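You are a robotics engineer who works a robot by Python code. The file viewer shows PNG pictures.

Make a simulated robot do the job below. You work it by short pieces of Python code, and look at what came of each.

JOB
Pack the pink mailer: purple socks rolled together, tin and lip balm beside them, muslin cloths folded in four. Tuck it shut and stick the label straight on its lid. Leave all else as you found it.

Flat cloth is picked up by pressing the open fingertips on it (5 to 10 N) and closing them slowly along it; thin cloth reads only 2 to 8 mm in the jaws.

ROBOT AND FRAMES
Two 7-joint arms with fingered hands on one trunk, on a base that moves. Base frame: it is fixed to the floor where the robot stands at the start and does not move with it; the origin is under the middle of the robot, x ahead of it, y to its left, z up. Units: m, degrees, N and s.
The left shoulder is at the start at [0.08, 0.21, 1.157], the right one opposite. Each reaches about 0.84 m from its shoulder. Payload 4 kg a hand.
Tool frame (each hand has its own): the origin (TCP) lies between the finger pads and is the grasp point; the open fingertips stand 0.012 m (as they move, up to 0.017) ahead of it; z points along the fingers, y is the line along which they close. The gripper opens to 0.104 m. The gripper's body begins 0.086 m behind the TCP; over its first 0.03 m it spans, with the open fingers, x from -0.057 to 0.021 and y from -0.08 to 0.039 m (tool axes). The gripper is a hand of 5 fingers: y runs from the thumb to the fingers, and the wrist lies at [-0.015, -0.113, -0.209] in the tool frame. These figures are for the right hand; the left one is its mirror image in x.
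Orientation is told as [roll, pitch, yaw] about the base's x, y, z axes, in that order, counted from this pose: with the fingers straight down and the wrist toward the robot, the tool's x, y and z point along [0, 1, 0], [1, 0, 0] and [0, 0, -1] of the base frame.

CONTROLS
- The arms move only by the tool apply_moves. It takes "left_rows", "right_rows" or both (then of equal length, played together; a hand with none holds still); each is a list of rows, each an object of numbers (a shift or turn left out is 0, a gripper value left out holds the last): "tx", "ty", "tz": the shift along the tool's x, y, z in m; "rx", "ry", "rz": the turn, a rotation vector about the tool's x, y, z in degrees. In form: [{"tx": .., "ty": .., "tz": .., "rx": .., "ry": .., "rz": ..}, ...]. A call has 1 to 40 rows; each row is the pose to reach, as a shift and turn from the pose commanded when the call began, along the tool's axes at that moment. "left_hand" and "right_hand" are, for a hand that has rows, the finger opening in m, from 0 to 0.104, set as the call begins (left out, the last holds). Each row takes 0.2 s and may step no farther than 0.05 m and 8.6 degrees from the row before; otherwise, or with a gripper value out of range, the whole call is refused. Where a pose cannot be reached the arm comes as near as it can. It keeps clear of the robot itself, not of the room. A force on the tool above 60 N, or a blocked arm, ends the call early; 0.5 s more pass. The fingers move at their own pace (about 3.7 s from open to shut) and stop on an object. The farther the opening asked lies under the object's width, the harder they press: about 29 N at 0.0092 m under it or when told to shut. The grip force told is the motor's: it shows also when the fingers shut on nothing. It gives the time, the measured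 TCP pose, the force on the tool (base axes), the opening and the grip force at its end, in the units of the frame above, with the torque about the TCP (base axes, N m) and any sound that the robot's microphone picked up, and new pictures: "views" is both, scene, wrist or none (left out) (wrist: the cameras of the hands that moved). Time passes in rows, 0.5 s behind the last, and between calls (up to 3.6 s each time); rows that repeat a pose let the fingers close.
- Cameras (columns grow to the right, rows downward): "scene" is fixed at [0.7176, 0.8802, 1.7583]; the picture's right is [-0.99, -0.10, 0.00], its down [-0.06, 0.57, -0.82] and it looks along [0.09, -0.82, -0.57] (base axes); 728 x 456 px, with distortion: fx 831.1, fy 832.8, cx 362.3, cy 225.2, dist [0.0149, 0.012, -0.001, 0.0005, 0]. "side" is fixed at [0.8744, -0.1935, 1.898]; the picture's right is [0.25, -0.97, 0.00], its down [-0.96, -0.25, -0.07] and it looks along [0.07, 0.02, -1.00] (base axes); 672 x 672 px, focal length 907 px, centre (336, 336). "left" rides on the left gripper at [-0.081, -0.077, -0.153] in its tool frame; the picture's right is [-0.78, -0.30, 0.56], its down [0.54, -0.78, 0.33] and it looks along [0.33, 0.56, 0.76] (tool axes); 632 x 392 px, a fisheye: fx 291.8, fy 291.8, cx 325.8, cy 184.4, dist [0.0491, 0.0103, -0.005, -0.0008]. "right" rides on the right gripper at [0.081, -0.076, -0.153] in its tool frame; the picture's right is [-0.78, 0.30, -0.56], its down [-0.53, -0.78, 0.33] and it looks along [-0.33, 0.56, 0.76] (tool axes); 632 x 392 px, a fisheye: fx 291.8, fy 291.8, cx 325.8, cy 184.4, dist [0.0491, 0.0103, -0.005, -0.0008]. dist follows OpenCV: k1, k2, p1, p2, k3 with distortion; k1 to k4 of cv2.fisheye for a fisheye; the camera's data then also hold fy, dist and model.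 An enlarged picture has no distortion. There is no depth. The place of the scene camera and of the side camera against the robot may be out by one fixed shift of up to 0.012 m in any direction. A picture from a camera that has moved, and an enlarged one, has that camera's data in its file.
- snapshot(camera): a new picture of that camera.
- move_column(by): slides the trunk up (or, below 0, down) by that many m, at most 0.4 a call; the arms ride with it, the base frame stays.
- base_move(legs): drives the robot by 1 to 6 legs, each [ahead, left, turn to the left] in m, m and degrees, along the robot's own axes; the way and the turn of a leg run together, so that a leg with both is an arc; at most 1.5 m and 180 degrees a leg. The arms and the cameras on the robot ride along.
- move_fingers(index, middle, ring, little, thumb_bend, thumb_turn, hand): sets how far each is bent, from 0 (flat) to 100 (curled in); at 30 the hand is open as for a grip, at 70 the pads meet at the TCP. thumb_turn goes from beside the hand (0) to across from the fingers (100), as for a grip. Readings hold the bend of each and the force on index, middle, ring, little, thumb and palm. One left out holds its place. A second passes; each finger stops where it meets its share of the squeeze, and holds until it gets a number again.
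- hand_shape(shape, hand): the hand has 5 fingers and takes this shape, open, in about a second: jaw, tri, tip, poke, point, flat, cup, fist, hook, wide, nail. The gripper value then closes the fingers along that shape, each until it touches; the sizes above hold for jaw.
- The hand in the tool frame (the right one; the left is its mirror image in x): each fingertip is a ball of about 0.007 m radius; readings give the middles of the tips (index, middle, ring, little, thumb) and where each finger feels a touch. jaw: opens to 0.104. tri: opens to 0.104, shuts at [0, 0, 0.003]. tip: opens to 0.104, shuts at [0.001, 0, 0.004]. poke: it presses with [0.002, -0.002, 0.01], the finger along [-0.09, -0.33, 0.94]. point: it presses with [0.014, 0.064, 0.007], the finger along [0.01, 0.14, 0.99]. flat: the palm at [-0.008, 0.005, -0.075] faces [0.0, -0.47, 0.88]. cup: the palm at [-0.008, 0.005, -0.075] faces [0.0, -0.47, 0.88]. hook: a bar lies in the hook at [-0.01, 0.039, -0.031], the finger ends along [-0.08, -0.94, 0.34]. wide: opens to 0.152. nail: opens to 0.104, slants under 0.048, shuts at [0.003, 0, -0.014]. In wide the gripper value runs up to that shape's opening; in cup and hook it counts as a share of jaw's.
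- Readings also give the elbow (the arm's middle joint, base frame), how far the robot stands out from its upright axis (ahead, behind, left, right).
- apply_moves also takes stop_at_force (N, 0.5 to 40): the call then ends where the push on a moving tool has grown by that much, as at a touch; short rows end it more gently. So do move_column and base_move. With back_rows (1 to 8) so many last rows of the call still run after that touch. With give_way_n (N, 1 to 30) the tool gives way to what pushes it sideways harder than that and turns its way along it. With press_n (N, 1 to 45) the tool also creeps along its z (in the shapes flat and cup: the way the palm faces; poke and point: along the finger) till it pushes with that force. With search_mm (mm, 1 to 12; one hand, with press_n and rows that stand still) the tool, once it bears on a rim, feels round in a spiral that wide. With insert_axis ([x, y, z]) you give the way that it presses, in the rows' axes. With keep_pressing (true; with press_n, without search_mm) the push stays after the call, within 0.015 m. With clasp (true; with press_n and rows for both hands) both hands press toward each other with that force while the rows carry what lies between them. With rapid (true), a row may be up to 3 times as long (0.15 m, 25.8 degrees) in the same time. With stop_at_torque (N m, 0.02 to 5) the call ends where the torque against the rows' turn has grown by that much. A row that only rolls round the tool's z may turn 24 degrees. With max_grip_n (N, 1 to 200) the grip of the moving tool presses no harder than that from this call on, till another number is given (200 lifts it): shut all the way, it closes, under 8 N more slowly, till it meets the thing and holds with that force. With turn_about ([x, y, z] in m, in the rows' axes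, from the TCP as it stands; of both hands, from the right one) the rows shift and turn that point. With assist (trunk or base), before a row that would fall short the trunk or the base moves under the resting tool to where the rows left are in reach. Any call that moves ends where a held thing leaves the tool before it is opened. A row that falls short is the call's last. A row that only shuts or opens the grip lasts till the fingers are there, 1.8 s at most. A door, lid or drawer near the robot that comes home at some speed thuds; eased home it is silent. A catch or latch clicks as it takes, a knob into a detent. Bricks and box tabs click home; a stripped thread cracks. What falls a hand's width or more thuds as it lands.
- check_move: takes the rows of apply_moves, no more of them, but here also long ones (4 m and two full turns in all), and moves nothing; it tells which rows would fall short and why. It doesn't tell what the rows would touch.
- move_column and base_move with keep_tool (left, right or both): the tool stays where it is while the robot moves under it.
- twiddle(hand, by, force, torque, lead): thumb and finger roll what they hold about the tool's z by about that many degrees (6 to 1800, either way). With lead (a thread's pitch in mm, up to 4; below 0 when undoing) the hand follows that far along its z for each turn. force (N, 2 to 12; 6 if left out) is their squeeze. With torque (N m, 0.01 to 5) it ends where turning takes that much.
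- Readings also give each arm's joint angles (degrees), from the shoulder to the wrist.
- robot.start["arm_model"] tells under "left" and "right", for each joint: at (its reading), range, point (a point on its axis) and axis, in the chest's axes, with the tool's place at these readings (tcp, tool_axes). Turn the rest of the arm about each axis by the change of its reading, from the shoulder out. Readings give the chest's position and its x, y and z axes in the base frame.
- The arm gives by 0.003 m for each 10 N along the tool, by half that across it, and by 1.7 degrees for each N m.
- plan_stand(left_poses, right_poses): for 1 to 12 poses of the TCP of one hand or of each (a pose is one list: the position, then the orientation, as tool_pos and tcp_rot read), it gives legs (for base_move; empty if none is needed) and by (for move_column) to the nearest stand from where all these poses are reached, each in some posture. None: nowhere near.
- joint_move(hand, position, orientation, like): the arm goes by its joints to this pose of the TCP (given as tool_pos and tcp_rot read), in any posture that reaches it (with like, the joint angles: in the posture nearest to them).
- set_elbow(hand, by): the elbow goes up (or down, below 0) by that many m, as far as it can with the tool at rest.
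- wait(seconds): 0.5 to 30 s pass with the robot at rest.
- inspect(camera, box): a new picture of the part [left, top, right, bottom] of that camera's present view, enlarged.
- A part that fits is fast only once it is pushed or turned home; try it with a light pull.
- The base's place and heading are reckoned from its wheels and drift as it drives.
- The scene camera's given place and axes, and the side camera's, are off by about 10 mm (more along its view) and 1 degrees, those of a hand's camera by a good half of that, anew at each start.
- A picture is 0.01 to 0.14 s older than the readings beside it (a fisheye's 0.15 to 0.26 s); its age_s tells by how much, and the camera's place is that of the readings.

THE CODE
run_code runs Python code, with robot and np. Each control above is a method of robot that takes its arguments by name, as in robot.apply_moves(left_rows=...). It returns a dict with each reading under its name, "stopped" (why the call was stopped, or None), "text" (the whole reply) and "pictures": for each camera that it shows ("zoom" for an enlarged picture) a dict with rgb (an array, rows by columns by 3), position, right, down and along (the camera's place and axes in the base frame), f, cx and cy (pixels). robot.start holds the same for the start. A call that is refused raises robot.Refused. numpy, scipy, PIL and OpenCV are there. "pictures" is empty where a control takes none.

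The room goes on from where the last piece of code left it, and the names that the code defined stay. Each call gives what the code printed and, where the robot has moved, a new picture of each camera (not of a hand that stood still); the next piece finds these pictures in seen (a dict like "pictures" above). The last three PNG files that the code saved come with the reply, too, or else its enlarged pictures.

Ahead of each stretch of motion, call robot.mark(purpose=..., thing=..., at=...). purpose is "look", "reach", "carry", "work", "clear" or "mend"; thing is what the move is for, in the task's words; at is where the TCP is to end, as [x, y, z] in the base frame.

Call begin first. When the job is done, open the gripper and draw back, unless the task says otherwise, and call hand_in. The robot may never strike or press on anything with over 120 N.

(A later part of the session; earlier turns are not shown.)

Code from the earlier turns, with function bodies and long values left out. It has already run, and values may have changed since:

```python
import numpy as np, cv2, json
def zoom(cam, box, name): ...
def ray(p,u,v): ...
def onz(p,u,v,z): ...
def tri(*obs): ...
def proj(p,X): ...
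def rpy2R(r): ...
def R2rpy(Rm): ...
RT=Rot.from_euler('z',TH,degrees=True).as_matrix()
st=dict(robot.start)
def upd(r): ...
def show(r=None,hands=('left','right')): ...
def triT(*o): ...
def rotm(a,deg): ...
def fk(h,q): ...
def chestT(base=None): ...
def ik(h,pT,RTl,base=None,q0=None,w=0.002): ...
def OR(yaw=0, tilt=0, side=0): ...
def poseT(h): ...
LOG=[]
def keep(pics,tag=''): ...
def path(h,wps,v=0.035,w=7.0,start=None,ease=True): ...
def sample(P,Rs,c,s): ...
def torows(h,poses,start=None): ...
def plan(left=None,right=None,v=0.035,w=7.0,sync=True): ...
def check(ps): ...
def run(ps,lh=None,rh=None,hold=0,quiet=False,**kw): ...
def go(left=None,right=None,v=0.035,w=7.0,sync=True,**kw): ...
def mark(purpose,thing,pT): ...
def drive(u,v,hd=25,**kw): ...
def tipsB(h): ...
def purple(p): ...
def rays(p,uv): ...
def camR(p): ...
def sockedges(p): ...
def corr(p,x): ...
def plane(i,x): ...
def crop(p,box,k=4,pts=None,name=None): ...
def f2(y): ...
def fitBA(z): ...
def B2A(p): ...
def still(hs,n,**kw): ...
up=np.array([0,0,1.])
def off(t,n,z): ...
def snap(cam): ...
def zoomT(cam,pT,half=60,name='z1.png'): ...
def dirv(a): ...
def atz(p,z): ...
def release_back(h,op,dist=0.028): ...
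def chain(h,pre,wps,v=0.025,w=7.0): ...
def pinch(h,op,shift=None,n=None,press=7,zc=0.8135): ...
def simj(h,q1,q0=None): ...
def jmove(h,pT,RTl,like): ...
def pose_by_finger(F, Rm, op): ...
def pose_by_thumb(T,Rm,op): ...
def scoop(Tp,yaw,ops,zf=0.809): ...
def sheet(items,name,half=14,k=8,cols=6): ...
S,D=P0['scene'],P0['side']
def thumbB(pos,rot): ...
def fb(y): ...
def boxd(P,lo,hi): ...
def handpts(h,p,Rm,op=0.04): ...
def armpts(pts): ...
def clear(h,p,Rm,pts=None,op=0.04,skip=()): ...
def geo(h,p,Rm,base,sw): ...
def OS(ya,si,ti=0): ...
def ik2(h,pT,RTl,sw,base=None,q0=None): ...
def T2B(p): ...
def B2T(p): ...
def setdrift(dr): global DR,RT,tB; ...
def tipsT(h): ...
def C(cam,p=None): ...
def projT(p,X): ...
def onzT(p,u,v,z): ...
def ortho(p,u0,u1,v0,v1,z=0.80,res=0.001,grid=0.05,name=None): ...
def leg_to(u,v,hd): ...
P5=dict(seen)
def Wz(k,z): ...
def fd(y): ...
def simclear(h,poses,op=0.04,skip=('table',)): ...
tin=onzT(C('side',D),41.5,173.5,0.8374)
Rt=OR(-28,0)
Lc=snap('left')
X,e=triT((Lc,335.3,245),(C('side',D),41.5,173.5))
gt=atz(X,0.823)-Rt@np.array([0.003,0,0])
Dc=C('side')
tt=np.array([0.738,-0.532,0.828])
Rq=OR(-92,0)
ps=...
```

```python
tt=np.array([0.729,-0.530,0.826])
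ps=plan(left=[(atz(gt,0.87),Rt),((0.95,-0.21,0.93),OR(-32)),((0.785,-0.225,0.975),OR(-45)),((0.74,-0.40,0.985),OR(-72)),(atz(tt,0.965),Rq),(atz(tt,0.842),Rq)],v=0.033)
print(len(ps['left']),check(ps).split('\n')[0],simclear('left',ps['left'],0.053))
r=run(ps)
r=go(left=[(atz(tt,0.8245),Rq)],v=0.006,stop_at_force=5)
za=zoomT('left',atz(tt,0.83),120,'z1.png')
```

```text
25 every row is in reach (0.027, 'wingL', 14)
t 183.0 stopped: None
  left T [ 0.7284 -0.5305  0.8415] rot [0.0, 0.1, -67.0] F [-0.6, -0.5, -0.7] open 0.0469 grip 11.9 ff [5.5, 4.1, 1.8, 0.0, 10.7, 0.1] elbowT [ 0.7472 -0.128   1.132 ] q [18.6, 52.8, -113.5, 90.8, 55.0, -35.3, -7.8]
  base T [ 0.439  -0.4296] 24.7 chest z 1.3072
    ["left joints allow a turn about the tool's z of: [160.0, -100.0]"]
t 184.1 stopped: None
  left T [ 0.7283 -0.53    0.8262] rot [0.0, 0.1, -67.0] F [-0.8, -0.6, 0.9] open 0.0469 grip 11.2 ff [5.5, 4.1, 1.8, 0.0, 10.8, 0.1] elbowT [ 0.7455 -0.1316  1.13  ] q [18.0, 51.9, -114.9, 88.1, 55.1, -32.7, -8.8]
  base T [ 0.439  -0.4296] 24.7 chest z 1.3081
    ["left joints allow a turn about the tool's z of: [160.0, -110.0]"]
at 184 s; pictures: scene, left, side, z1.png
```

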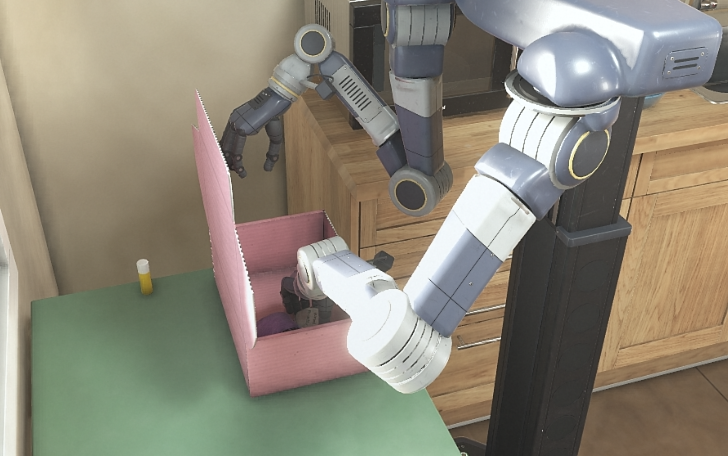

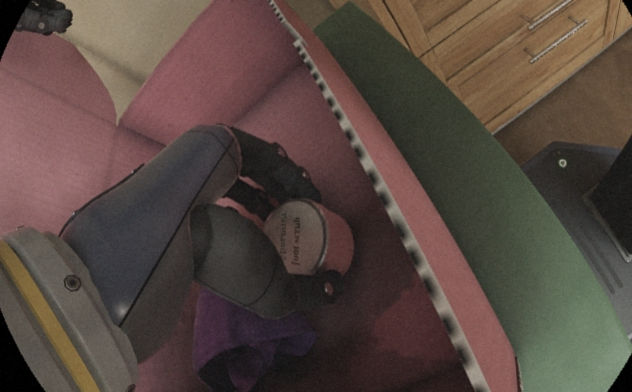

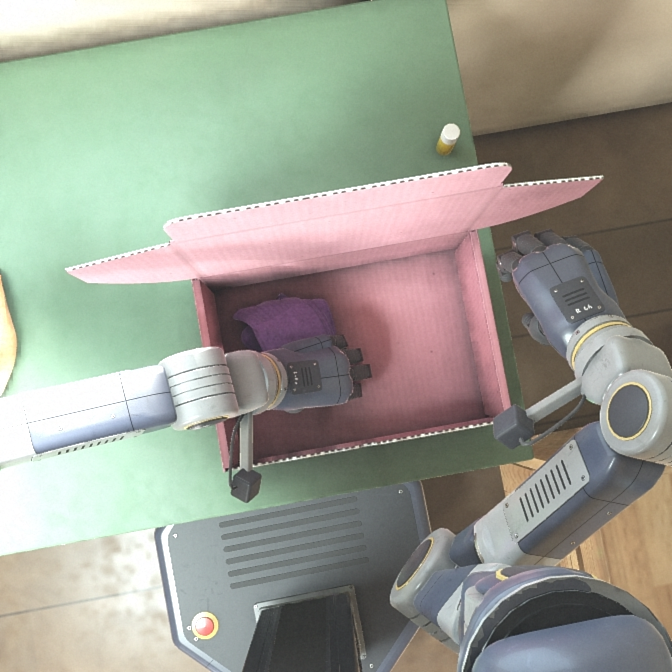

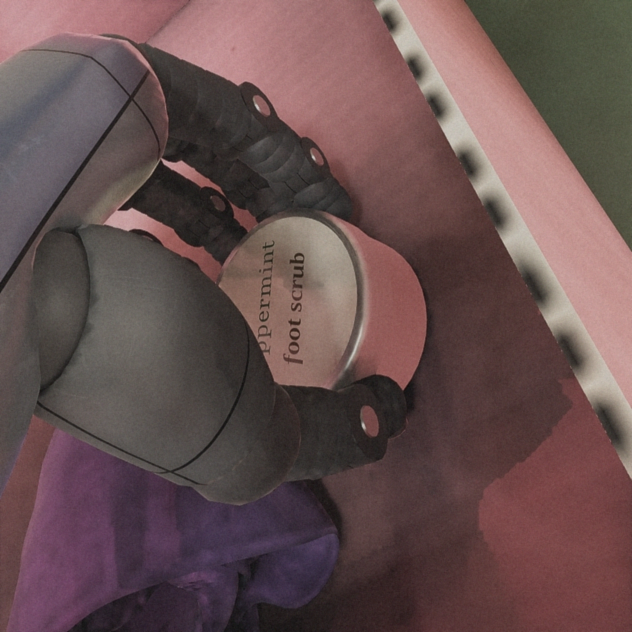

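```python
p,Rm=poseT('left'); mark('clear','tin',(0.74,-0.25,1.02))
pre=[(p,Rm)]*4+[(p+up*0.004,Rm),(p+up*0.015,Rm),(p+up*0.035,Rm)]
poses=chain('left',pre,[(atz(p,0.96),Rq),((0.735,-0.42,1.0),OR(-70)),((0.75,-0.25,1.02),OR(-40))],v=0.04)
print(check({'left':poses}).split('\n')[0],simclear('left',poses,0.07))
r=run({'left':poses},lh=0.068)
balm=np.array([0.988,-0.7375,0.858])
Rb=OS(10,68)
for zt,wps in[(1.307,[((0.77,-0.84,1.0),OS(10,20)),((0.79,-0.88,0.97),OS(10,40)),((0.86,-0.89,0.95),OS(10,58)),((0.93,-0.87,0.94),Rb),((0.96,-0.85,0.94),Rb)]),
              (1.225,[((0.93,-0.87,0.86),Rb),((0.96,-0.85,0.86),Rb),((0.985,-0.79,0.862),Rb),(balm,Rb),((0.85,-0.88,0.92),OS(10,58)),((0.78,-0.87,0.96),OS(10,40)),((0.76,-0.78,0.99),OS(10,15))])]:
    base=(0.439,-0.4296,-0.45,zt)
    for p,Rm in wps:
        o=[]
        for sw in(0,25,50,75):
            g_=geo('right',np.array(p),Rm,base,sw)
            o.append(None if g_ is None else (clear('right',p,Rm,g_[0],0.05,skip=('table',))[:2],g_[0][3].round(2).tolist()))
        print(zt,p,o)
```

```text
every row is in reach (0.017, 'wallL', 42)
t 189.7 stopped: None
  left T [ 0.7499 -0.2487  1.0177] rot [-0.1, 0.2, -14.8] F [-0.3, -0.5, -0.5] open 0.0686 grip 0.0 ff [0.0, 0.1, 0.0, 0.0, 0.0, 0.0] elbowT [0.4935 0.0752 1.262 ] q [92.3, 79.6, -114.6, 137.6, 56.3, -45.7, 13.9]
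  base T [ 0.439  -0.4296] 24.7 chest z 1.3077
    ["left joints allow a turn about the tool's z of: [230.0, -20.0]"]
1.307 (0.77, -0.84, 1.0) [((0.038, 'wingR'), [0.56, -0.72, 1.02]), ((0.038, 'wingR'), [0.47, -0.78, 1.04]), ((0.036, 'micro'), [0.41, -0.83, 1.1]), ((0.01, 'micro'), [0.38, -0.88, 1.19])]
1.307 (0.79, -0.88, 0.97) [((0.045, 'wingR'), [0.58, -0.78, 1.05]), ((0.045, 'wingR'), [0.51, -0.82, 1.06]), ((0.007, 'micro'), [0.47, -0.86, 1.11]), ((-0.02, 'micro'), [0.45, -0.9, 1.17])]
1.307 (0.86, -0.89, 0.95) [((0.048, 'wingR'), [0.63, -0.84, 1.12]), ((0.048, 'wingR'), [0.61, -0.86, 1.12]), ((0.048, 'wingR'), [0.59, -0.88, 1.14]), ((0.043, 'micro'), [0.59, -0.89, 1.16])]
1.307 (0.93, -0.87, 0.94) [None, None, None, None]
1.307 (0.96, -0.85, 0.94) [None, None, None, None]
1.225 (0.93, -0.87, 0.86) [None, None, None, None]
1.225 (0.96, -0.85, 0.86) [None, None, None, None]
1.225 (0.985, -0.79, 0.862) [None, None, None, None]
1.225 [ 0.988  -0.7375  0.858 ] [((0.018, 'wingR'), [0.69, -0.78, 1.03]), ((0.026, 'wingR'), [0.68, -0.8, 1.03]), ((0.034, 'wingR'), [0.67, -0.82, 1.04]), ((0.039, 'wingR'), [0.67, -0.83, 1.06])]
1.225 (0.85, -0.88, 0.92) [((0.05, 'counter'), [0.62, -0.82, 1.01]), ((0.048, 'counter'), [0.58, -0.85, 1.02]), ((0.033, 'micro'), [0.55, -0.88, 1.05]), ((0.004, 'micro'), [0.54, -0.91, 1.09])]
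1.225 (0.78, -0.87, 0.96) [((0.001, 'counter'), [0.58, -0.79, 0.97]), ((0.017, 'counter'), [0.51, -0.83, 0.99]), ((-0.004, 'micro'), [0.45, -0.87, 1.04]), ((-0.03, 'micro'), [0.42, -0.91, 1.12])]
1.225 (0.76, -0.78, 0.99) [((0.007, 'counter'), [0.57, -0.72, 0.94]), ((-0.008, 'counter'), [0.47, -0.79, 0.97]), ((0.04, 'wingR'), [0.4, -0.84, 1.04]), ((0.024, 'micro'), [0.37, -0.89, 1.14])]
at 190 s; pictures: scene, left, side
```

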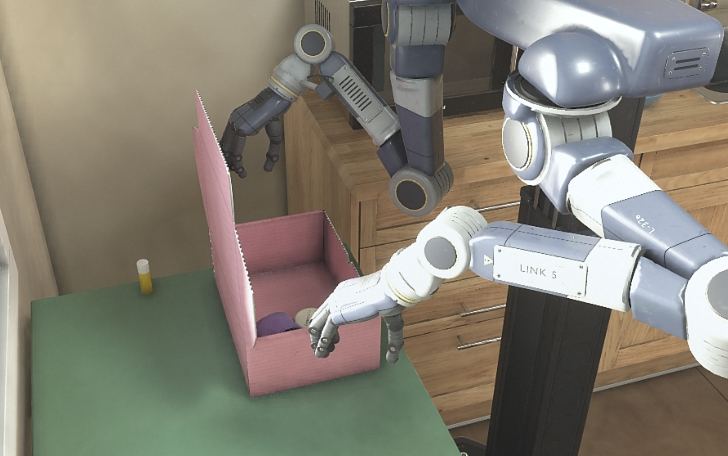

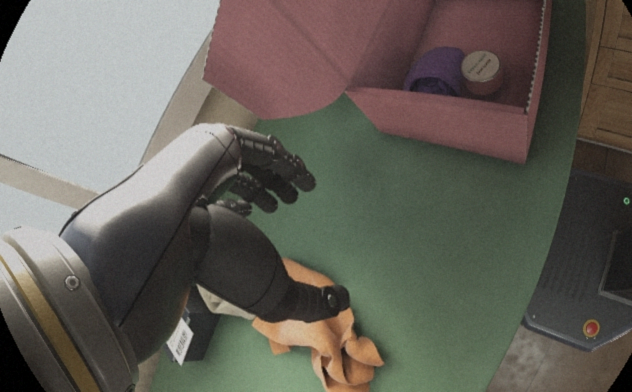

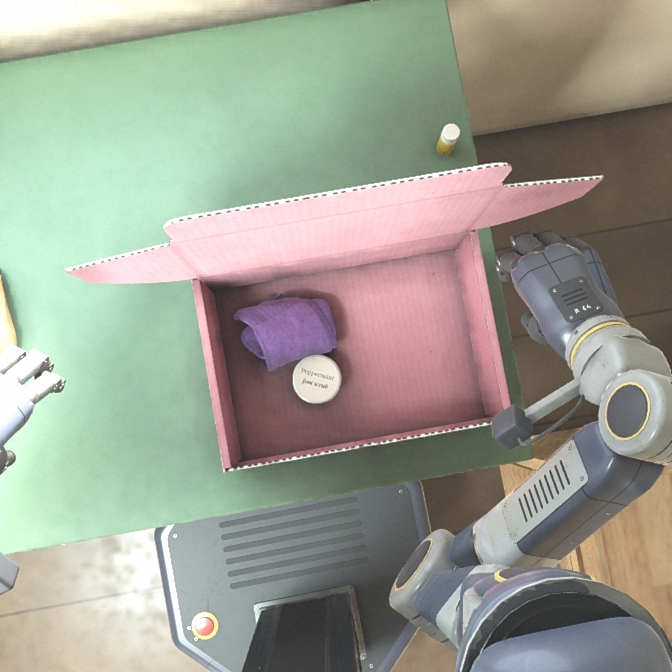

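```python
print([onzT(C('right',P5['right']),*q,0).round(2) for q in[]])
# wing outline from the left camera (left wing, mirrored to the right one)
def onu(p,uu,vv,u0):
    o,d=ray(p,uu,vv); o=B2T(o); d=RT.T@d; return o+d*(u0-o[0])/d[0]
Lc=C('left'); wl=np.array([onu(Lc,*q,0.867) for q in[(345,91),(325,107),(295,117),(260,118),(230,104),(203,77),(209,40),(220,2)]]); print(wl.round(3))
Rc=C('right',P5['right']); wr=np.array([onu(Rc,*q,0.861) for q in[(293,193),(315,205),(468,135),(458,95),(447,65),(449,50),(513,2)]]); print(wr.round(3))
def evalpath(base,keys,sws=(10,35,60),op=0.045):
    P,Rs,c=path('right',keys[1:],0.02,6,start=(np.array(keys[0][0]),keys[0][1])); out={}
    for sw in sws:
        w=(9,'',0); mx=0
        for s in np.linspace(0,c[-1],25):
            p,Rm=sample(P,Rs,c,s); g_=geo('right',p,Rm,base,sw)
            if g_ is None: w=(-1,'reach',p.round(2).tolist()); break
            cl=clear('right',p,Rm,g_[0],op,skip=('table',)); mx=max(mx,np.linalg.norm(g_[0][5]-g_[0][0]))
            if cl[0]<w[0]: w=(cl[0],cl[1],cl[2],p.round(2).tolist())
        out[sw]=w
    return out,round(mx,3)
Rb=OS(8,68)
keys=[((0.774,-0.744,1.0),OR(10,5)),((0.77,-0.80,0.97),OS(8,25)),((0.775,-0.80,0.90),OS(8,55)),((0.82,-0.795,0.865),Rb),((0.95,-0.785,0.862),Rb),((0.987,-0.768,0.868),Rb),(balm,Rb)]
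for base in[(0.439,-0.43,0,1.225),(0.47,-0.45,0,1.25),(0.48,-0.47,0,1.27),(0.49,-0.47,0,1.307),(0.48,-0.46,10,1.27)]:
    print(base,evalpath(base,keys))
```

```text
[]
[[ 0.867 -0.412  0.923]
 [ 0.867 -0.377  0.943]
 [ 0.867 -0.344  0.977]
 [ 0.867 -0.322  1.016]
 [ 0.867 -0.318  1.051]
 [ 0.867 -0.324  1.085]
 [ 0.867 -0.353  1.097]
 [ 0.867 -0.386  1.108]]
[[ 0.861 -0.736  0.923]
 [ 0.861 -0.761  0.933]
 [ 0.861 -0.778  1.103]
 [ 0.861 -0.748  1.115]
 [ 0.861 -0.728  1.122]
 [ 0.861 -0.721  1.13 ]
 [ 0.861 -0.721  1.179]]
(0.439, -0.43, 0, 1.225) ({10: (-1, 'reach', [0.98, -0.77, 0.87]), 35: (-1, 'reach', [0.98, -0.77, 0.87]), 60: (-1, 'reach', [0.98, -0.77, 0.87])}, np.float64(0.587))
(0.47, -0.45, 0, 1.25) ({10: (-0.001, 'counter', 43, [0.82, -0.8, 0.87]), 35: (0.012, 'counter', 27, [0.82, -0.8, 0.87]), 60: (0.017, 'micro', 29, [0.77, -0.8, 0.91])}, np.float64(0.574))
(0.48, -0.47, 0, 1.27) ({10: (0.011, 'counter', 43, [0.82, -0.8, 0.87]), 35: (0.021, 'counter', 28, [0.82, -0.8, 0.87]), 60: (0.015, 'micro', 29, [0.78, -0.8, 0.9])}, np.float64(0.568))
(0.49, -0.47, 0, 1.307) ({10: (0.023, 'wingR', 30, [0.99, -0.74, 0.86]), 35: (0.033, 'wingR', 6, [0.77, -0.76, 0.99]), 60: (0.024, 'micro', 29, [0.77, -0.8, 0.91])}, np.float64(0.585))
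(0.48, -0.46, 10, 1.27) ({10: (0.018, 'wingR', 30, [0.99, -0.74, 0.86]), 35: (0.028, 'counter', 27, [0.82, -0.8, 0.87]), 60: (0.033, 'wingR', 6, [0.77, -0.76, 0.99])}, np.float64(0.563))
at 190 s; pictures: none, as the robot has not moved
```

```python
def onv(p,uu,vv,v0):
    o,d=ray(p,uu,vv); o=B2T(o); d=RT.T@d; return o+d*(v0-o[1])/d[1]
Sc=C('scene'); Dc=C('side')
print('column front',[onv(Sc,*q,-0.38).round(3) for q in[(505,320),(493,410),(522,200)]],[onv(Sc,*q,-0.48).round(3) for q in[(505,320),(493,410)]],[onzT(Dc,*q,0.25).round(3) for q in[(268,605),(348,595),(420,481),(432,530)]])
K2=np.array([0.755,-0.795,0.90]); R2_=OS(8,56)
ps=plan(right=[((0.765,-0.795,0.975),OS(8,25)),(K2,R2_)],v=0.025,w=7)
print(check(ps).split('\n')[0])
print(evalpath((0.439,-0.4296,-0.45,1.307),[poseT('right'),((0.765,-0.795,0.975),OS(8,25)),(K2,R2_)],sws=(-10,10,35,60)))
```

```text
column front [array([ 0.454, -0.38 ,  0.882]), array([ 0.452, -0.38 ,  0.673]), array([ 0.454, -0.38 ,  1.113])] [array([ 0.39 , -0.48 ,  0.782]), array([ 0.388, -0.48 ,  0.549])] [array([ 0.375, -0.363,  0.25 ]), array([ 0.365, -0.507,  0.25 ]), array([ 0.538, -0.673,  0.25 ]), array([ 0.449, -0.677,  0.25 ])]
every row is in reach
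({-10: (0.035, 'wingR', 6, [0.77, -0.74, 1.02]), 10: (0.035, 'wingR', 6, [0.77, -0.74, 1.02]), 35: (0.035, 'wingR', 6, [0.77, -0.74, 1.02]), 60: (0.02, 'micro', 29, [0.76, -0.8, 0.9])}, np.float64(0.488))
at 190 s; pictures: scene, side
```

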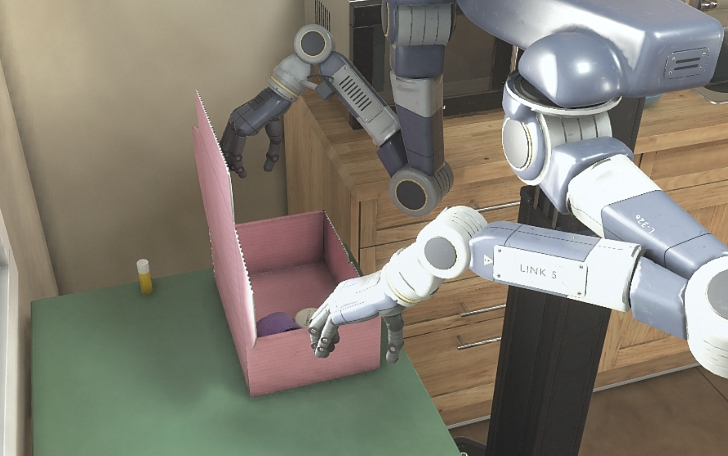

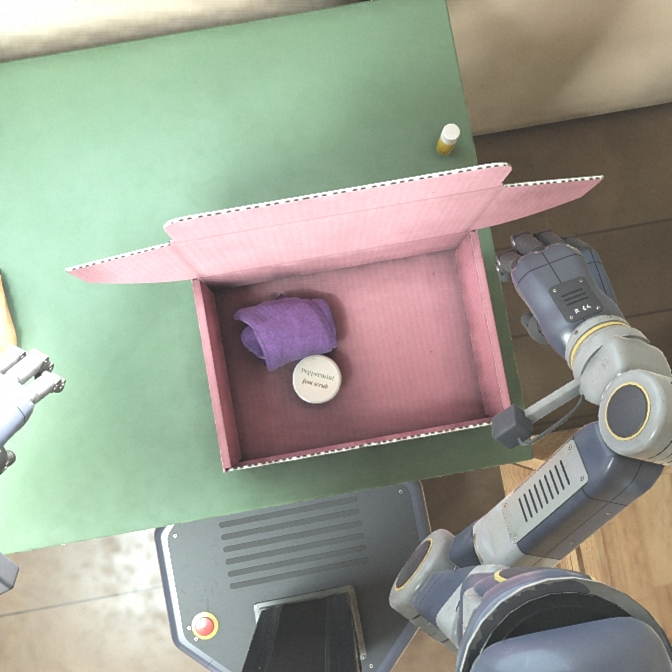

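```python
keys=[((0.806,-0.805,0.87),R2_),((0.85,-0.795,0.865),Rb),((0.95,-0.785,0.862),Rb),((0.987,-0.768,0.868),Rb),(balm,Rb)]
print(evalpath((0.49,-0.44,0,1.277),keys))
mark('reach','lip balm',balm)
r=run(ps,rh=0.045)
def curclear(h,op=0.045,skip=('table',)):
    c,A=chestT(); pts=[c+A@x for x in fk(h,st[h+'_joint angles'])[2]]; p,Rm=poseT(h); return clear(h,p,Rm,pts,op,skip),pts
cl,pts=curclear('right'); print(cl); p,Rm=poseT('right')
for sh in[(0.051,-0.01,0),(0.051,-0.01,-0.03)]:
    print(clear('right',p+sh,Rm,[x+sh for x in pts],0.045,()))
    cl2,pl=curclear('left'); print(clear('left',poseT('left')[0]+sh,poseT('left')[1],[x+sh for x in pl],0.068,()))
```

```text
({10: (0.018, 'wingR', 30, [0.99, -0.74, 0.86]), 35: (0.031, 'wingR', 30, [0.99, -0.74, 0.86]), 60: (0.039, 'wingR2', 5, [0.81, -0.8, 0.87])}, np.float64(0.583))
t 192.2 stopped: None
  right T [ 0.755  -0.7959  0.9   ] rot [55.9, -0.1, 33.1] F [-1.0, -2.7, -1.7] open 0.043 grip 0.2 ff [0.0, 0.0, 0.0, 0.1, 0.1, 0.1] elbowT [ 0.5088 -0.7363  1.023 ] q [88.1, 21.6, -32.9, 64.4, 70.6, -108.4, -40.5]
  base T [ 0.439  -0.4296] 24.7 chest z 1.3078
    ["right joints allow a turn about the tool's z of: [180.0, -40.0]"]
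(0.039, 'wallR', 0)
(0.028, 'wingR2', 0)
(0.034, 'wingL', 5)
(0.028, 'counter', 43)
(0.034, 'wingL', 5)
at 192 s; pictures: scene, right, side
```

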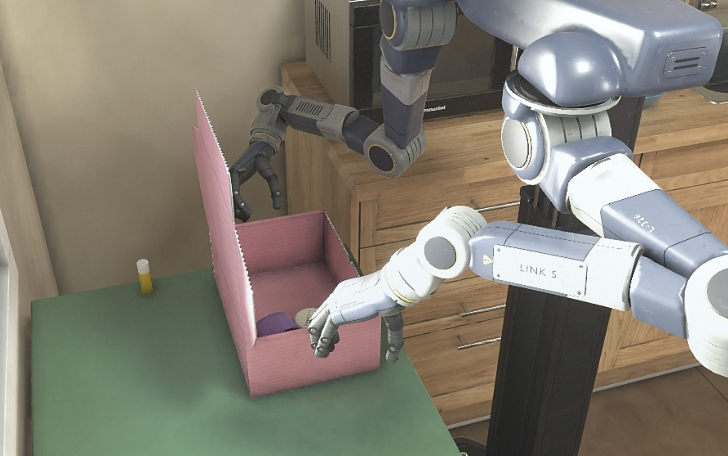

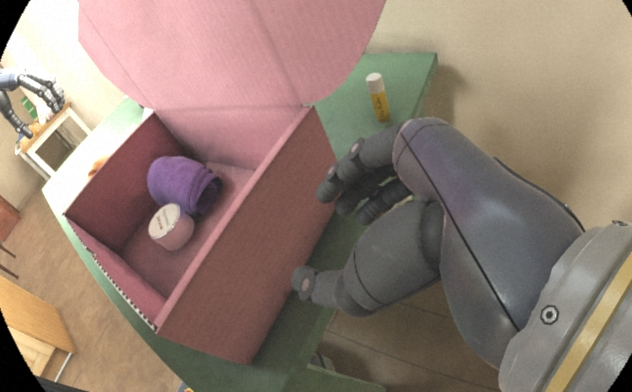

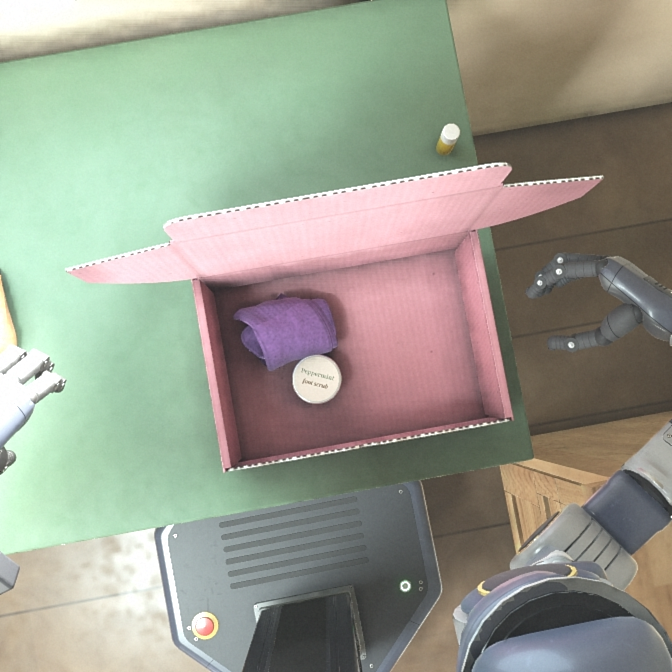

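```python
Ra=C('right'); print(triT((Ra,374,77),(C('side',D),451.3,131)))
r=drive(0.49,-0.44,24.6)
r=upd(robot.move_column(by=-0.03)); show(r,['right']); print(curclear('right')[0])
ps=plan(right=[((0.85,-0.795,0.865),Rb),((0.95,-0.787,0.862),Rb),((0.985,-0.772,0.866),Rb)],v=0.02)
print(check(ps).split('\n')[0],simclear('right',ps['right'],0.045))
```

```text
(array([ 0.9913, -0.741 ,  0.8681]), [0.0031, 0.0031])
t 193.7 stopped: None
  left T [ 0.8011 -0.2597  1.0175] rot [-0.1, 0.3, -14.7] F [-0.4, -1.9, 1.0] open 0.0686 grip 0.0 ff [0.0, 0.0, 0.1, 0.0, 0.1, 0.0] elbowT [0.5434 0.0639 1.262 ] q [92.4, 79.7, -114.6, 137.7, 56.3, -45.6, 13.9]
  right T [ 0.8066 -0.8059  0.8995] rot [55.9, 0.0, 33.3] F [-0.2, -3.9, -2.1] open 0.043 grip 0.0 ff [0.0, 0.1, 0.1, 0.1, 0.0, 0.1] elbowT [ 0.5592 -0.7467  1.023 ] q [88.1, 21.6, -32.9, 64.5, 70.6, -108.4, -40.4]
  base T [ 0.4884 -0.4404] 25.1 chest z 1.3078
t 194.7 stopped: None
  right T [ 0.8055 -0.805   0.8701] rot [55.9, -0.1, 33.2] F [-0.2, -2.6, -0.7] open 0.043 grip 0.2 ff [0.0, 0.1, 0.1, 0.0, 0.1, 0.0] elbowT [ 0.5587 -0.7454  0.993 ] q [88.1, 21.5, -33.0, 64.5, 70.6, -108.3, -40.4]
  base T [ 0.4882 -0.4404] 25.1 chest z 1.2782
(0.028, 'counter', 43)
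every row is in reach (0.027, 'counter', 43)
at 195 s; pictures: scene, right, left, side
```

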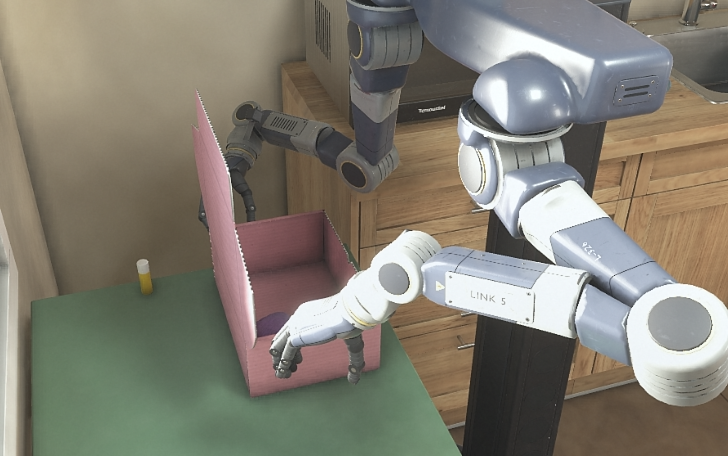

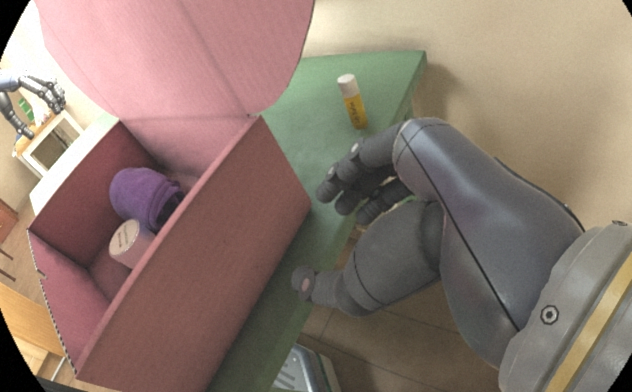

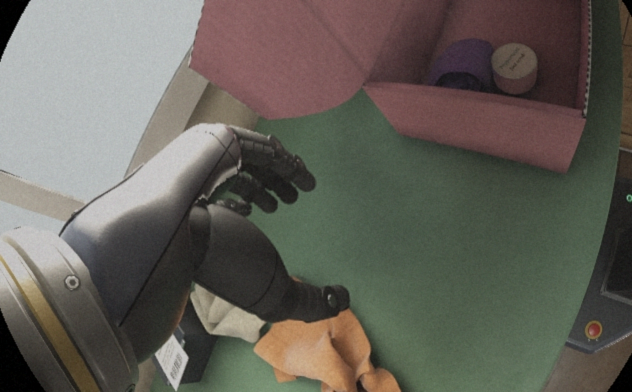

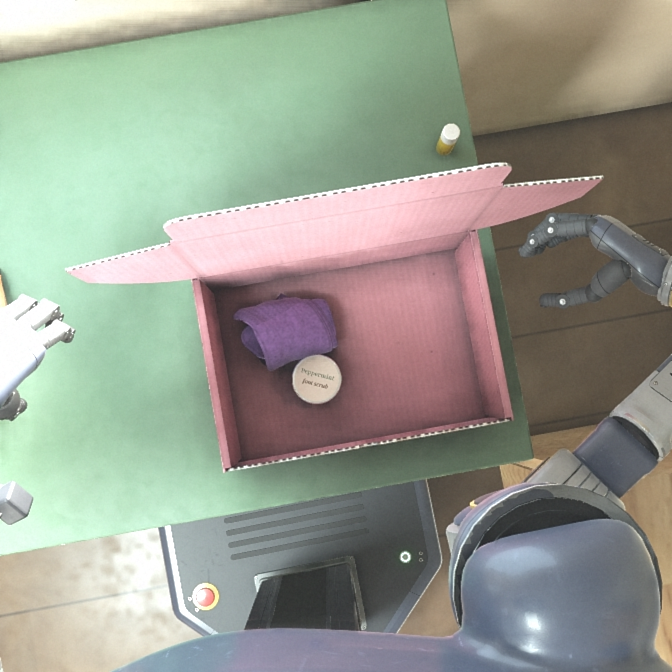

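```python
ps=plan(right=[((0.85,-0.795,0.865),Rb),((0.95,-0.79,0.862),Rb),((0.986,-0.778,0.866),Rb)],v=0.02)
r=run(ps); print(curclear('right')[0]); print(tipsT('right'))
Dc=snap('side'); Rc=snap('right')
crop(Dc,(420,100,540,200),5,projT(Dc,tipsT('right')),'o1.png')
crop(Rc,(230,140,380,310),4,projT(Rc,[(0.989,-0.739,z) for z in(0.80,0.835,0.87)]),'o2.png')
```

```text
t 197.3 stopped: None
  right T [ 0.9868 -0.778   0.8658] rot [67.8, 0.2, 33.2] F [-1.7, -4.5, -1.0] open 0.043 grip 0.1 ff [0.0, 0.0, 0.1, 0.0, 0.1, 0.0] elbowT [ 0.6936 -0.8133  1.059 ] q [49.2, 46.6, -24.7, 16.0, 89.5, -90.9, -44.2]
  base T [ 0.4882 -0.4404] 25.1 chest z 1.2782
    ["right joints allow a turn about the tool's z of: [110.0, 0.0]"]
(0.046, 'wingR', 29)
[[ 1.0157 -0.7679  0.8692]
 [ 1.0163 -0.7746  0.8534]
 [ 1.0171 -0.7845  0.8402]
 [ 1.0218 -0.8002  0.8306]
 [ 0.956  -0.7797  0.8651]]
at 197 s; pictures: scene, right, side, o1.png, o2.png
```

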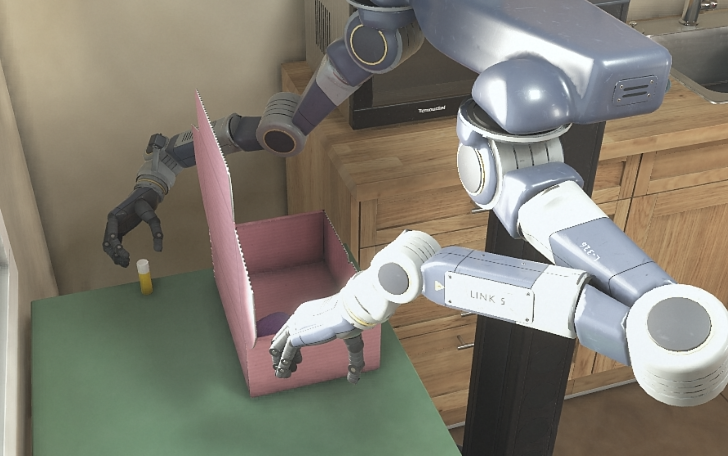

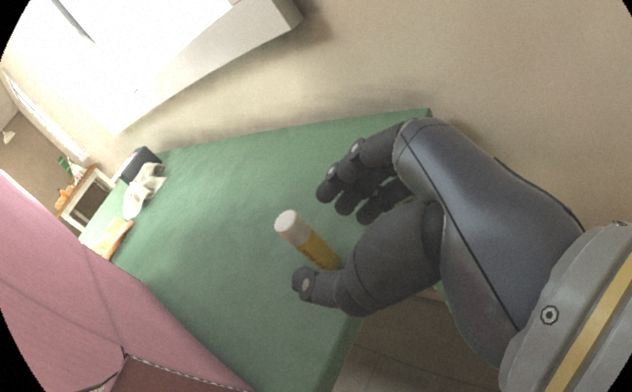

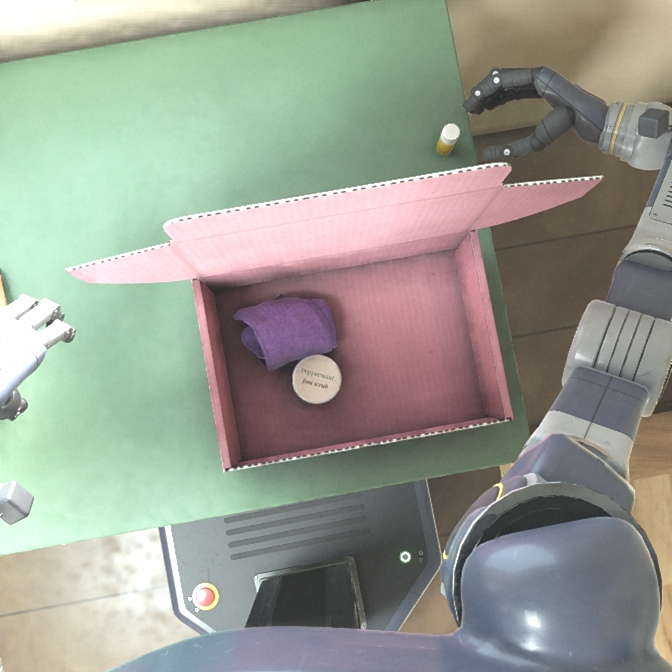

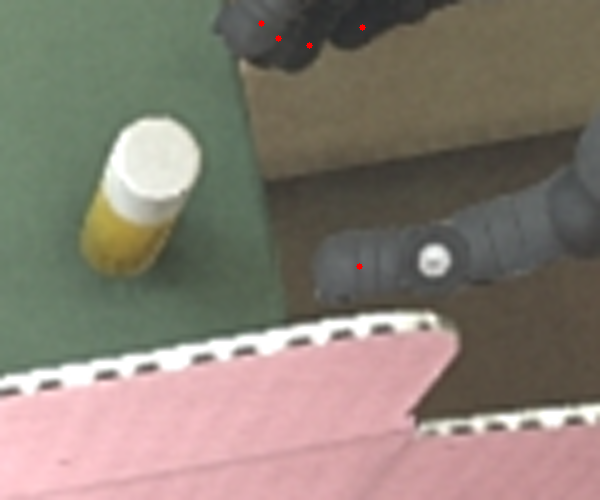

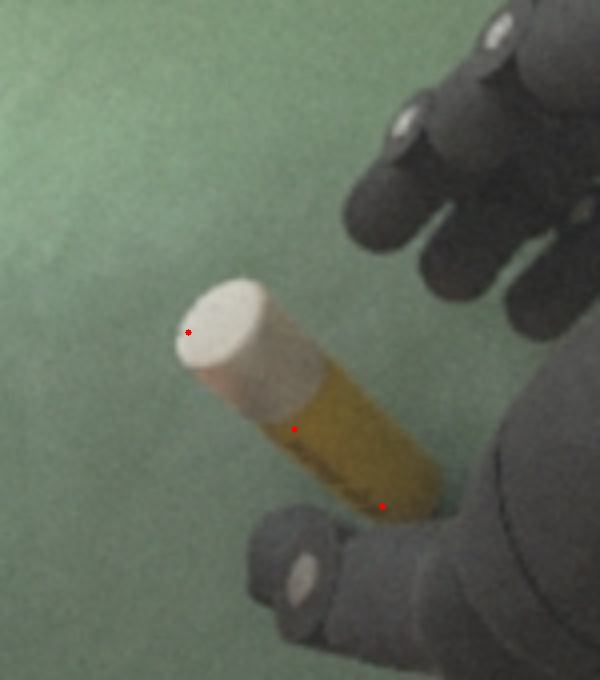

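```python
Rprev=[l for l in LOG if l['cam']=='right'][-2]; print(Rprev['clock'])
X1,e=triT((Rc,285,220.3),(Dc,451.3,131)); print(X1,e, onzT(Rc,285,220.3,0.868),onzT(Rc,285,220.3,0.872),onzT(Rc,329.5,261.5,0.803))
bx=onzT(Rc,285,220.3,0.869)
gb=np.array([bx[0],bx[1]+0.001,0.850])
print(gb, check(plan(right=[(gb,Rb)],v=0.012)).split('\n'))
```

```text
151.1
[ 0.9925 -0.7396  0.8645] [0.0021, 0.0021] [ 0.9929 -0.7435  0.868 ] [ 0.9908 -0.7484  0.872 ] [ 0.9931 -0.7437  0.803 ]
[ 0.9924 -0.7437  0.85  ] ['every row is in reach', 'right fingertips at the last pose, as now bent (base frame): [[1.232, -0.239, 0.854], [1.236, -0.245, 0.838], [1.241, -0.253, 0.824], [1.252, -0.266, 0.815], [1.184, -0.275, 0.849]]']
at 197 s; pictures: scene, side
```

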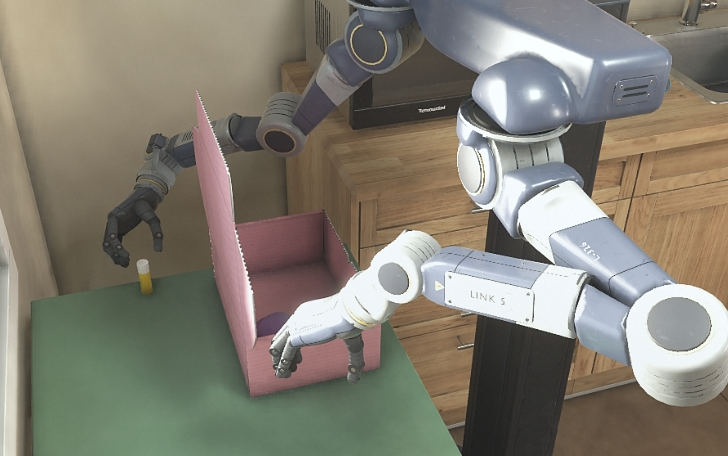

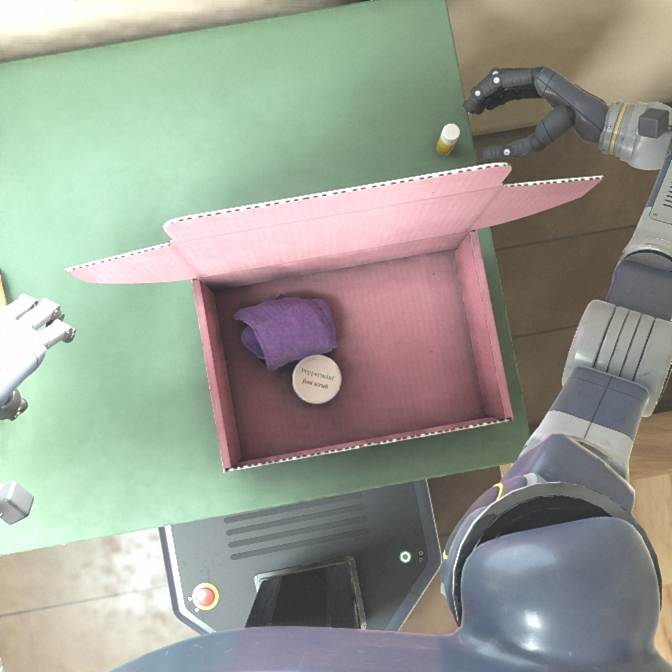

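```python
gb=np.array([0.993,-0.7432,0.851])
r=go(right=[(gb,Rb)],v=0.012,quiet=True)
r=run({'right':[(gb,Rb)]},rh=0.0,hold=3,max_grip_n=7)
za=zoomT('right',gb,70,'z1.png')
```

```text
t 200.1 stopped: None
  right T [ 0.9929 -0.7425  0.8506] rot [67.8, 0.2, 33.2] F [0.2, -4.1, -1.0] open 0.0137 grip 3.8 ff [0.6, 1.1, 0.0, 0.0, 1.5, 0.0] elbowT [ 0.6865 -0.7933  1.042 ] q [47.0, 41.6, -24.0, 21.6, 89.2, -87.4, -42.4]
  base T [ 0.4882 -0.4404] 25.1 chest z 1.2782
    ["right joints allow a turn about the tool's z of: [120.0, -10.0]"]
at 200 s; pictures: scene, right, side, z1.png
```

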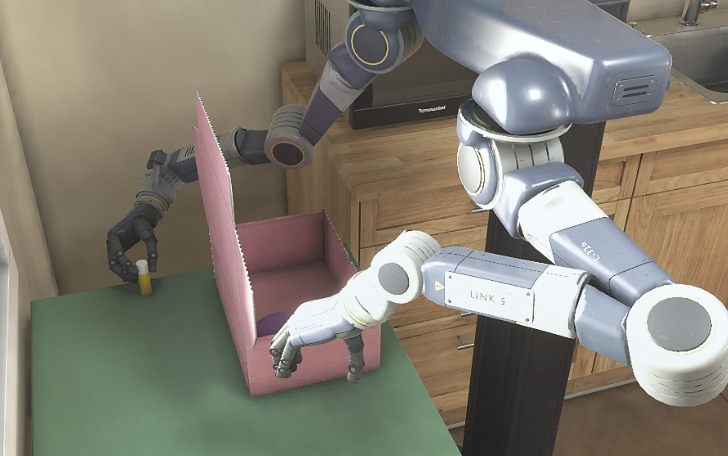

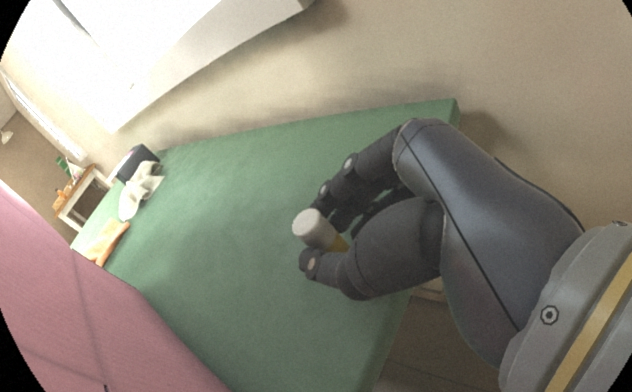

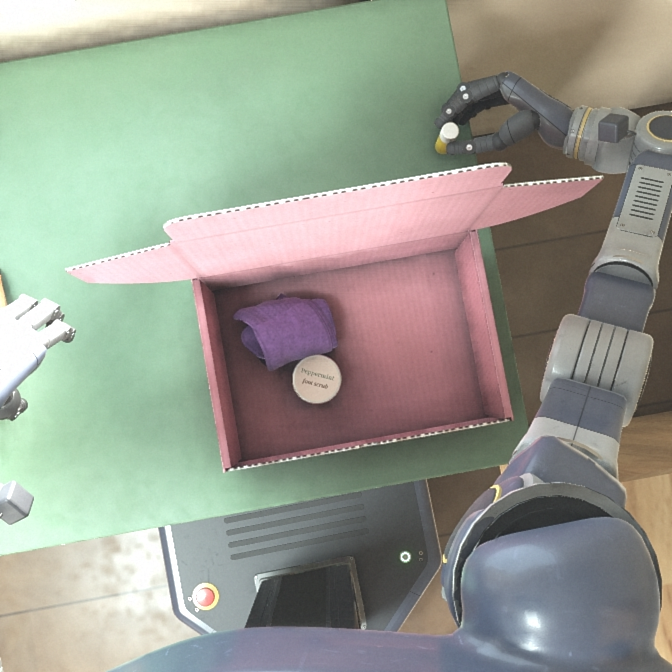

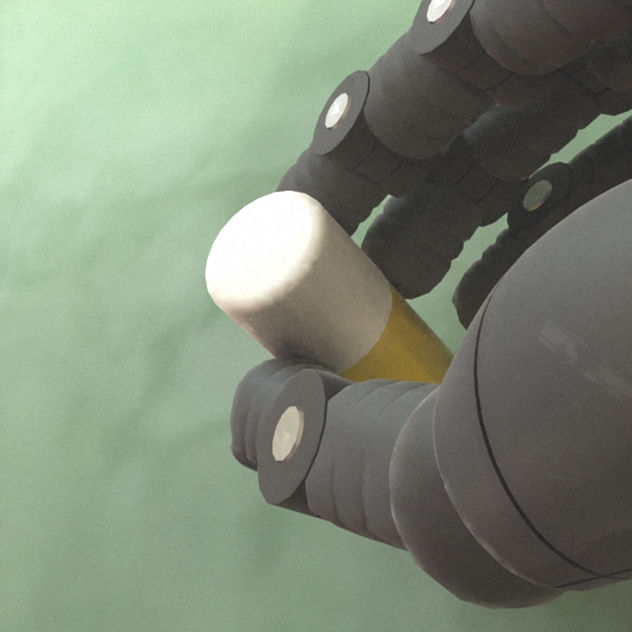

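```python
tb=np.array([0.748,-0.598,0.826]); Rpl=OS(88,-12)
mark('carry','lip balm',tb)
ps=plan(right=[((0.99,-0.752,0.866),Rb),((0.975,-0.785,0.87),Rb),((0.86,-0.80,0.87),Rb),((0.795,-0.805,0.895),OS(10,56))],v=0.022)
print(check(ps).split('\n')[0],simclear('right',ps['right'],0.02))
r=run(ps); print(curclear('right',0.02)[0])
wp=[((0.765,-0.79,0.98),OS(20,30)),((0.75,-0.70,1.0),OS(50,10)),((0.748,-0.61,0.97),OS(80,-6)),(atz(tb,0.92),Rpl),(tb+up*0.015,Rpl)]
ps=plan(right=wp,v=0.03); print(check(ps),simclear('right',ps['right'],0.02))
print(evalpath((0.488,-0.44,0,1.278),[poseT('right')]+wp,sws=(0,30,60,90),op=0.02))
q=np.array(st['right_joint angles'])
for p,Rm in ps['right'][::3]:
    q,e,er,pts=ik('right',p,Rm,q0=q); print(q.round(0),pts[3].round(2),round(e,3))
```

```text
every row is in reach (0.028, 'counter', 43)
t 202.9 stopped: None
  right T [ 0.7947 -0.8055  0.8942] rot [56.0, -0.2, 34.9] F [0.5, -3.9, -2.7] open 0.0094 grip 7.0 ff [6.0, 1.3, 0.5, 0.1, 7.8, 0.1] elbowT [ 0.5583 -0.7463  0.992 ] q [88.8, 21.6, -31.8, 68.8, 71.1, -113.0, -37.6]
  base T [ 0.4882 -0.4404] 25.1 chest z 1.2776
    ["right joints allow a turn about the tool's z of: [190.0, -50.0]"]
(0.028, 'counter', 43)
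right hand would fall short: row 5, 6, 7, 8, 9, 10, 11, 12, 13, 14, 15, 16, 17, 18, 19, 20 (row 5: joint 1, 6 at its end (1 is at the shoulder); short by 0.015 m and 5.0 degrees; another posture of the arm reaches the last pose; with assist the robot looks for a place from which the rows are in reach)
right fingertips at the last pose, as now bent (base frame): [[0.917, -0.223, 0.835], [0.932, -0.215, 0.84], [0.95, -0.216, 0.847], [0.959, -0.209, 0.862], [0.934, -0.247, 0.838]] (0.012, 'micro', 43)
({0: (0.026, 'wallF', 43, [0.76, -0.79, 0.98]), 30: (0.029, 'wingR', 5, [0.78, -0.8, 0.93]), 60: (0.029, 'wingR', 5, [0.78, -0.8, 0.93]), 90: (-0.033, 'micro', 43, [0.75, -0.61, 0.97])}, np.float64(0.475))
[  91.   22.  -35.   73.   71. -113.  -37.] [ 0.55 -0.74  0.99] 0.0
[ 105.   26.  -53.   97.   75. -113.  -32.] [ 0.52 -0.76  1.  ] 0.007
[ 105.   29.  -63.  110.   77. -113.  -34.] [ 0.51 -0.78  1.01] 0.015
[ 105.   30.  -72.  124.   76. -113.  -38.] [ 0.51 -0.78  1.01] 0.011
[ 105.   22.  -84.  129.   67. -113.  -52.] [ 0.52 -0.75  1.  ] 0.012
[ 105.   59. -121.  132.   73.  -62.  -59.] [ 0.48 -0.9   1.13] 0.0
[ 105.   56. -136.  119.   67.  -47.  -71.] [ 0.48 -0.89  1.12] 0.0
at 203 s; pictures: scene, right, side
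```

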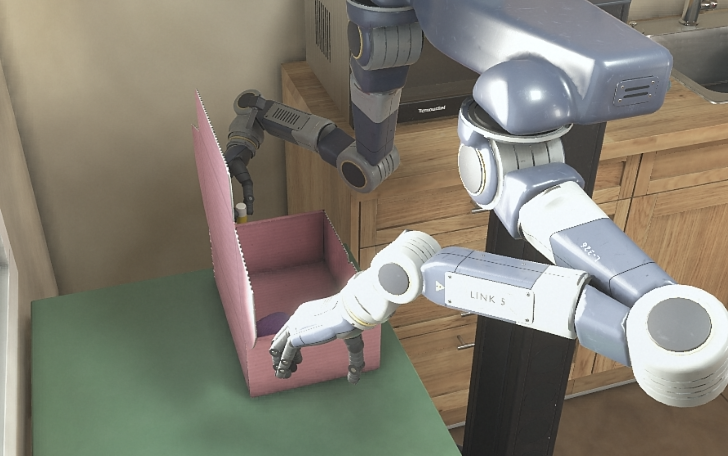

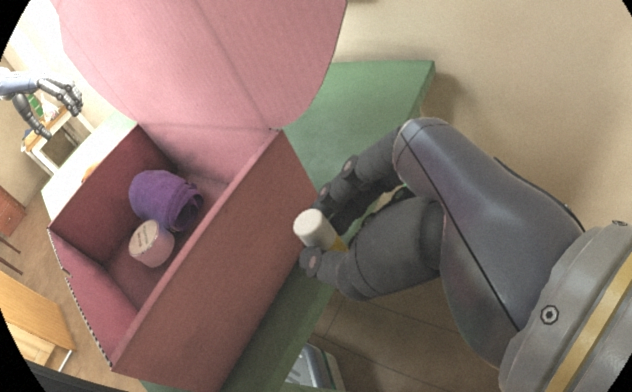

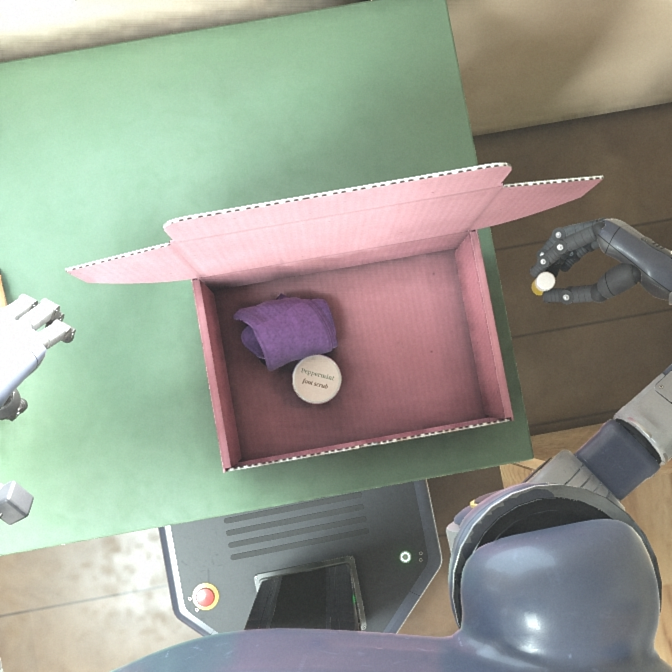

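```python
r=upd(robot.move_column(by=0.08)); show(r,['right']); print(curclear('right',0.02)[0])
r=drive(0.385,-0.42,24.8); print(curclear('right',0.02)[0])
wp=[((0.725,-0.72,0.985),OS(35,28)),((0.748,-0.62,0.97),OS(75,-2)),(atz(tb,0.92),Rpl),(tb+up*0.015,Rpl)]
ps=plan(right=wp,v=0.03); print(check(ps),simclear('right',ps['right'],0.02))
b=st['robot x, y, heading']; bT=B2T([b[0],b[1],0])
print(evalpath((bT[0],bT[1],0,1.358),[poseT('right')]+wp,sws=(0,30,60,90),op=0.02))
```

```text
t 204.4 stopped: None
  right T [ 0.7951 -0.8052  0.9737] rot [56.2, -0.1, 35.1] F [-0.1, -2.4, -2.2] open 0.0097 grip 7.4 ff [6.6, 1.4, 0.0, 0.0, 7.9, 0.1] elbowT [ 0.5565 -0.7477  1.073 ] q [89.7, 21.9, -33.4, 68.5, 71.8, -112.6, -37.5]
  base T [ 0.4882 -0.4404] 25.1 chest z 1.3577
(0.016, 'wingR', 5)
t 206.2 stopped: None
  left T [ 0.695  -0.2386  1.0679] rot [0.0, 0.1, -14.8] F [-0.8, -0.6, 1.0] open 0.0686 grip 0.0 ff [0.0, 0.0, 0.0, 0.0, 0.0, 0.1] elbowT [0.4409 0.0856 1.312 ] q [92.2, 79.6, -114.6, 137.5, 56.3, -45.6, 14.0]
  right T [ 0.6885 -0.7845  0.9746] rot [56.1, -0.2, 34.9] F [-1.1, -3.9, -0.8] open 0.0097 grip 6.8 ff [6.4, 1.0, 0.1, 0.1, 7.9, 0.0] elbowT [ 0.4504 -0.7266  1.073 ] q [89.7, 21.9, -33.3, 68.6, 71.8, -112.6, -37.5]
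  base T [ 0.3848 -0.4209] 24.4 chest z 1.3577
(0.02, 'micro', 32)
every row is in reach
right fingertips at the last pose, as now bent (base frame): [[0.919, -0.223, 0.835], [0.934, -0.216, 0.839], [0.951, -0.216, 0.848], [0.96, -0.209, 0.861], [0.936, -0.247, 0.837]] (0.03, 'wallF', 14)
({0: (0.028, 'micro', 32, [0.69, -0.78, 0.97]), 30: (0.011, 'micro', 31, [0.69, -0.78, 0.97]), 60: (-0.009, 'micro', 31, [0.69, -0.78, 0.97]), 90: (-0.021, 'micro', 30, [0.69, -0.78, 0.97])}, np.float64(0.473))
at 206 s; pictures: scene, right, left, side
```

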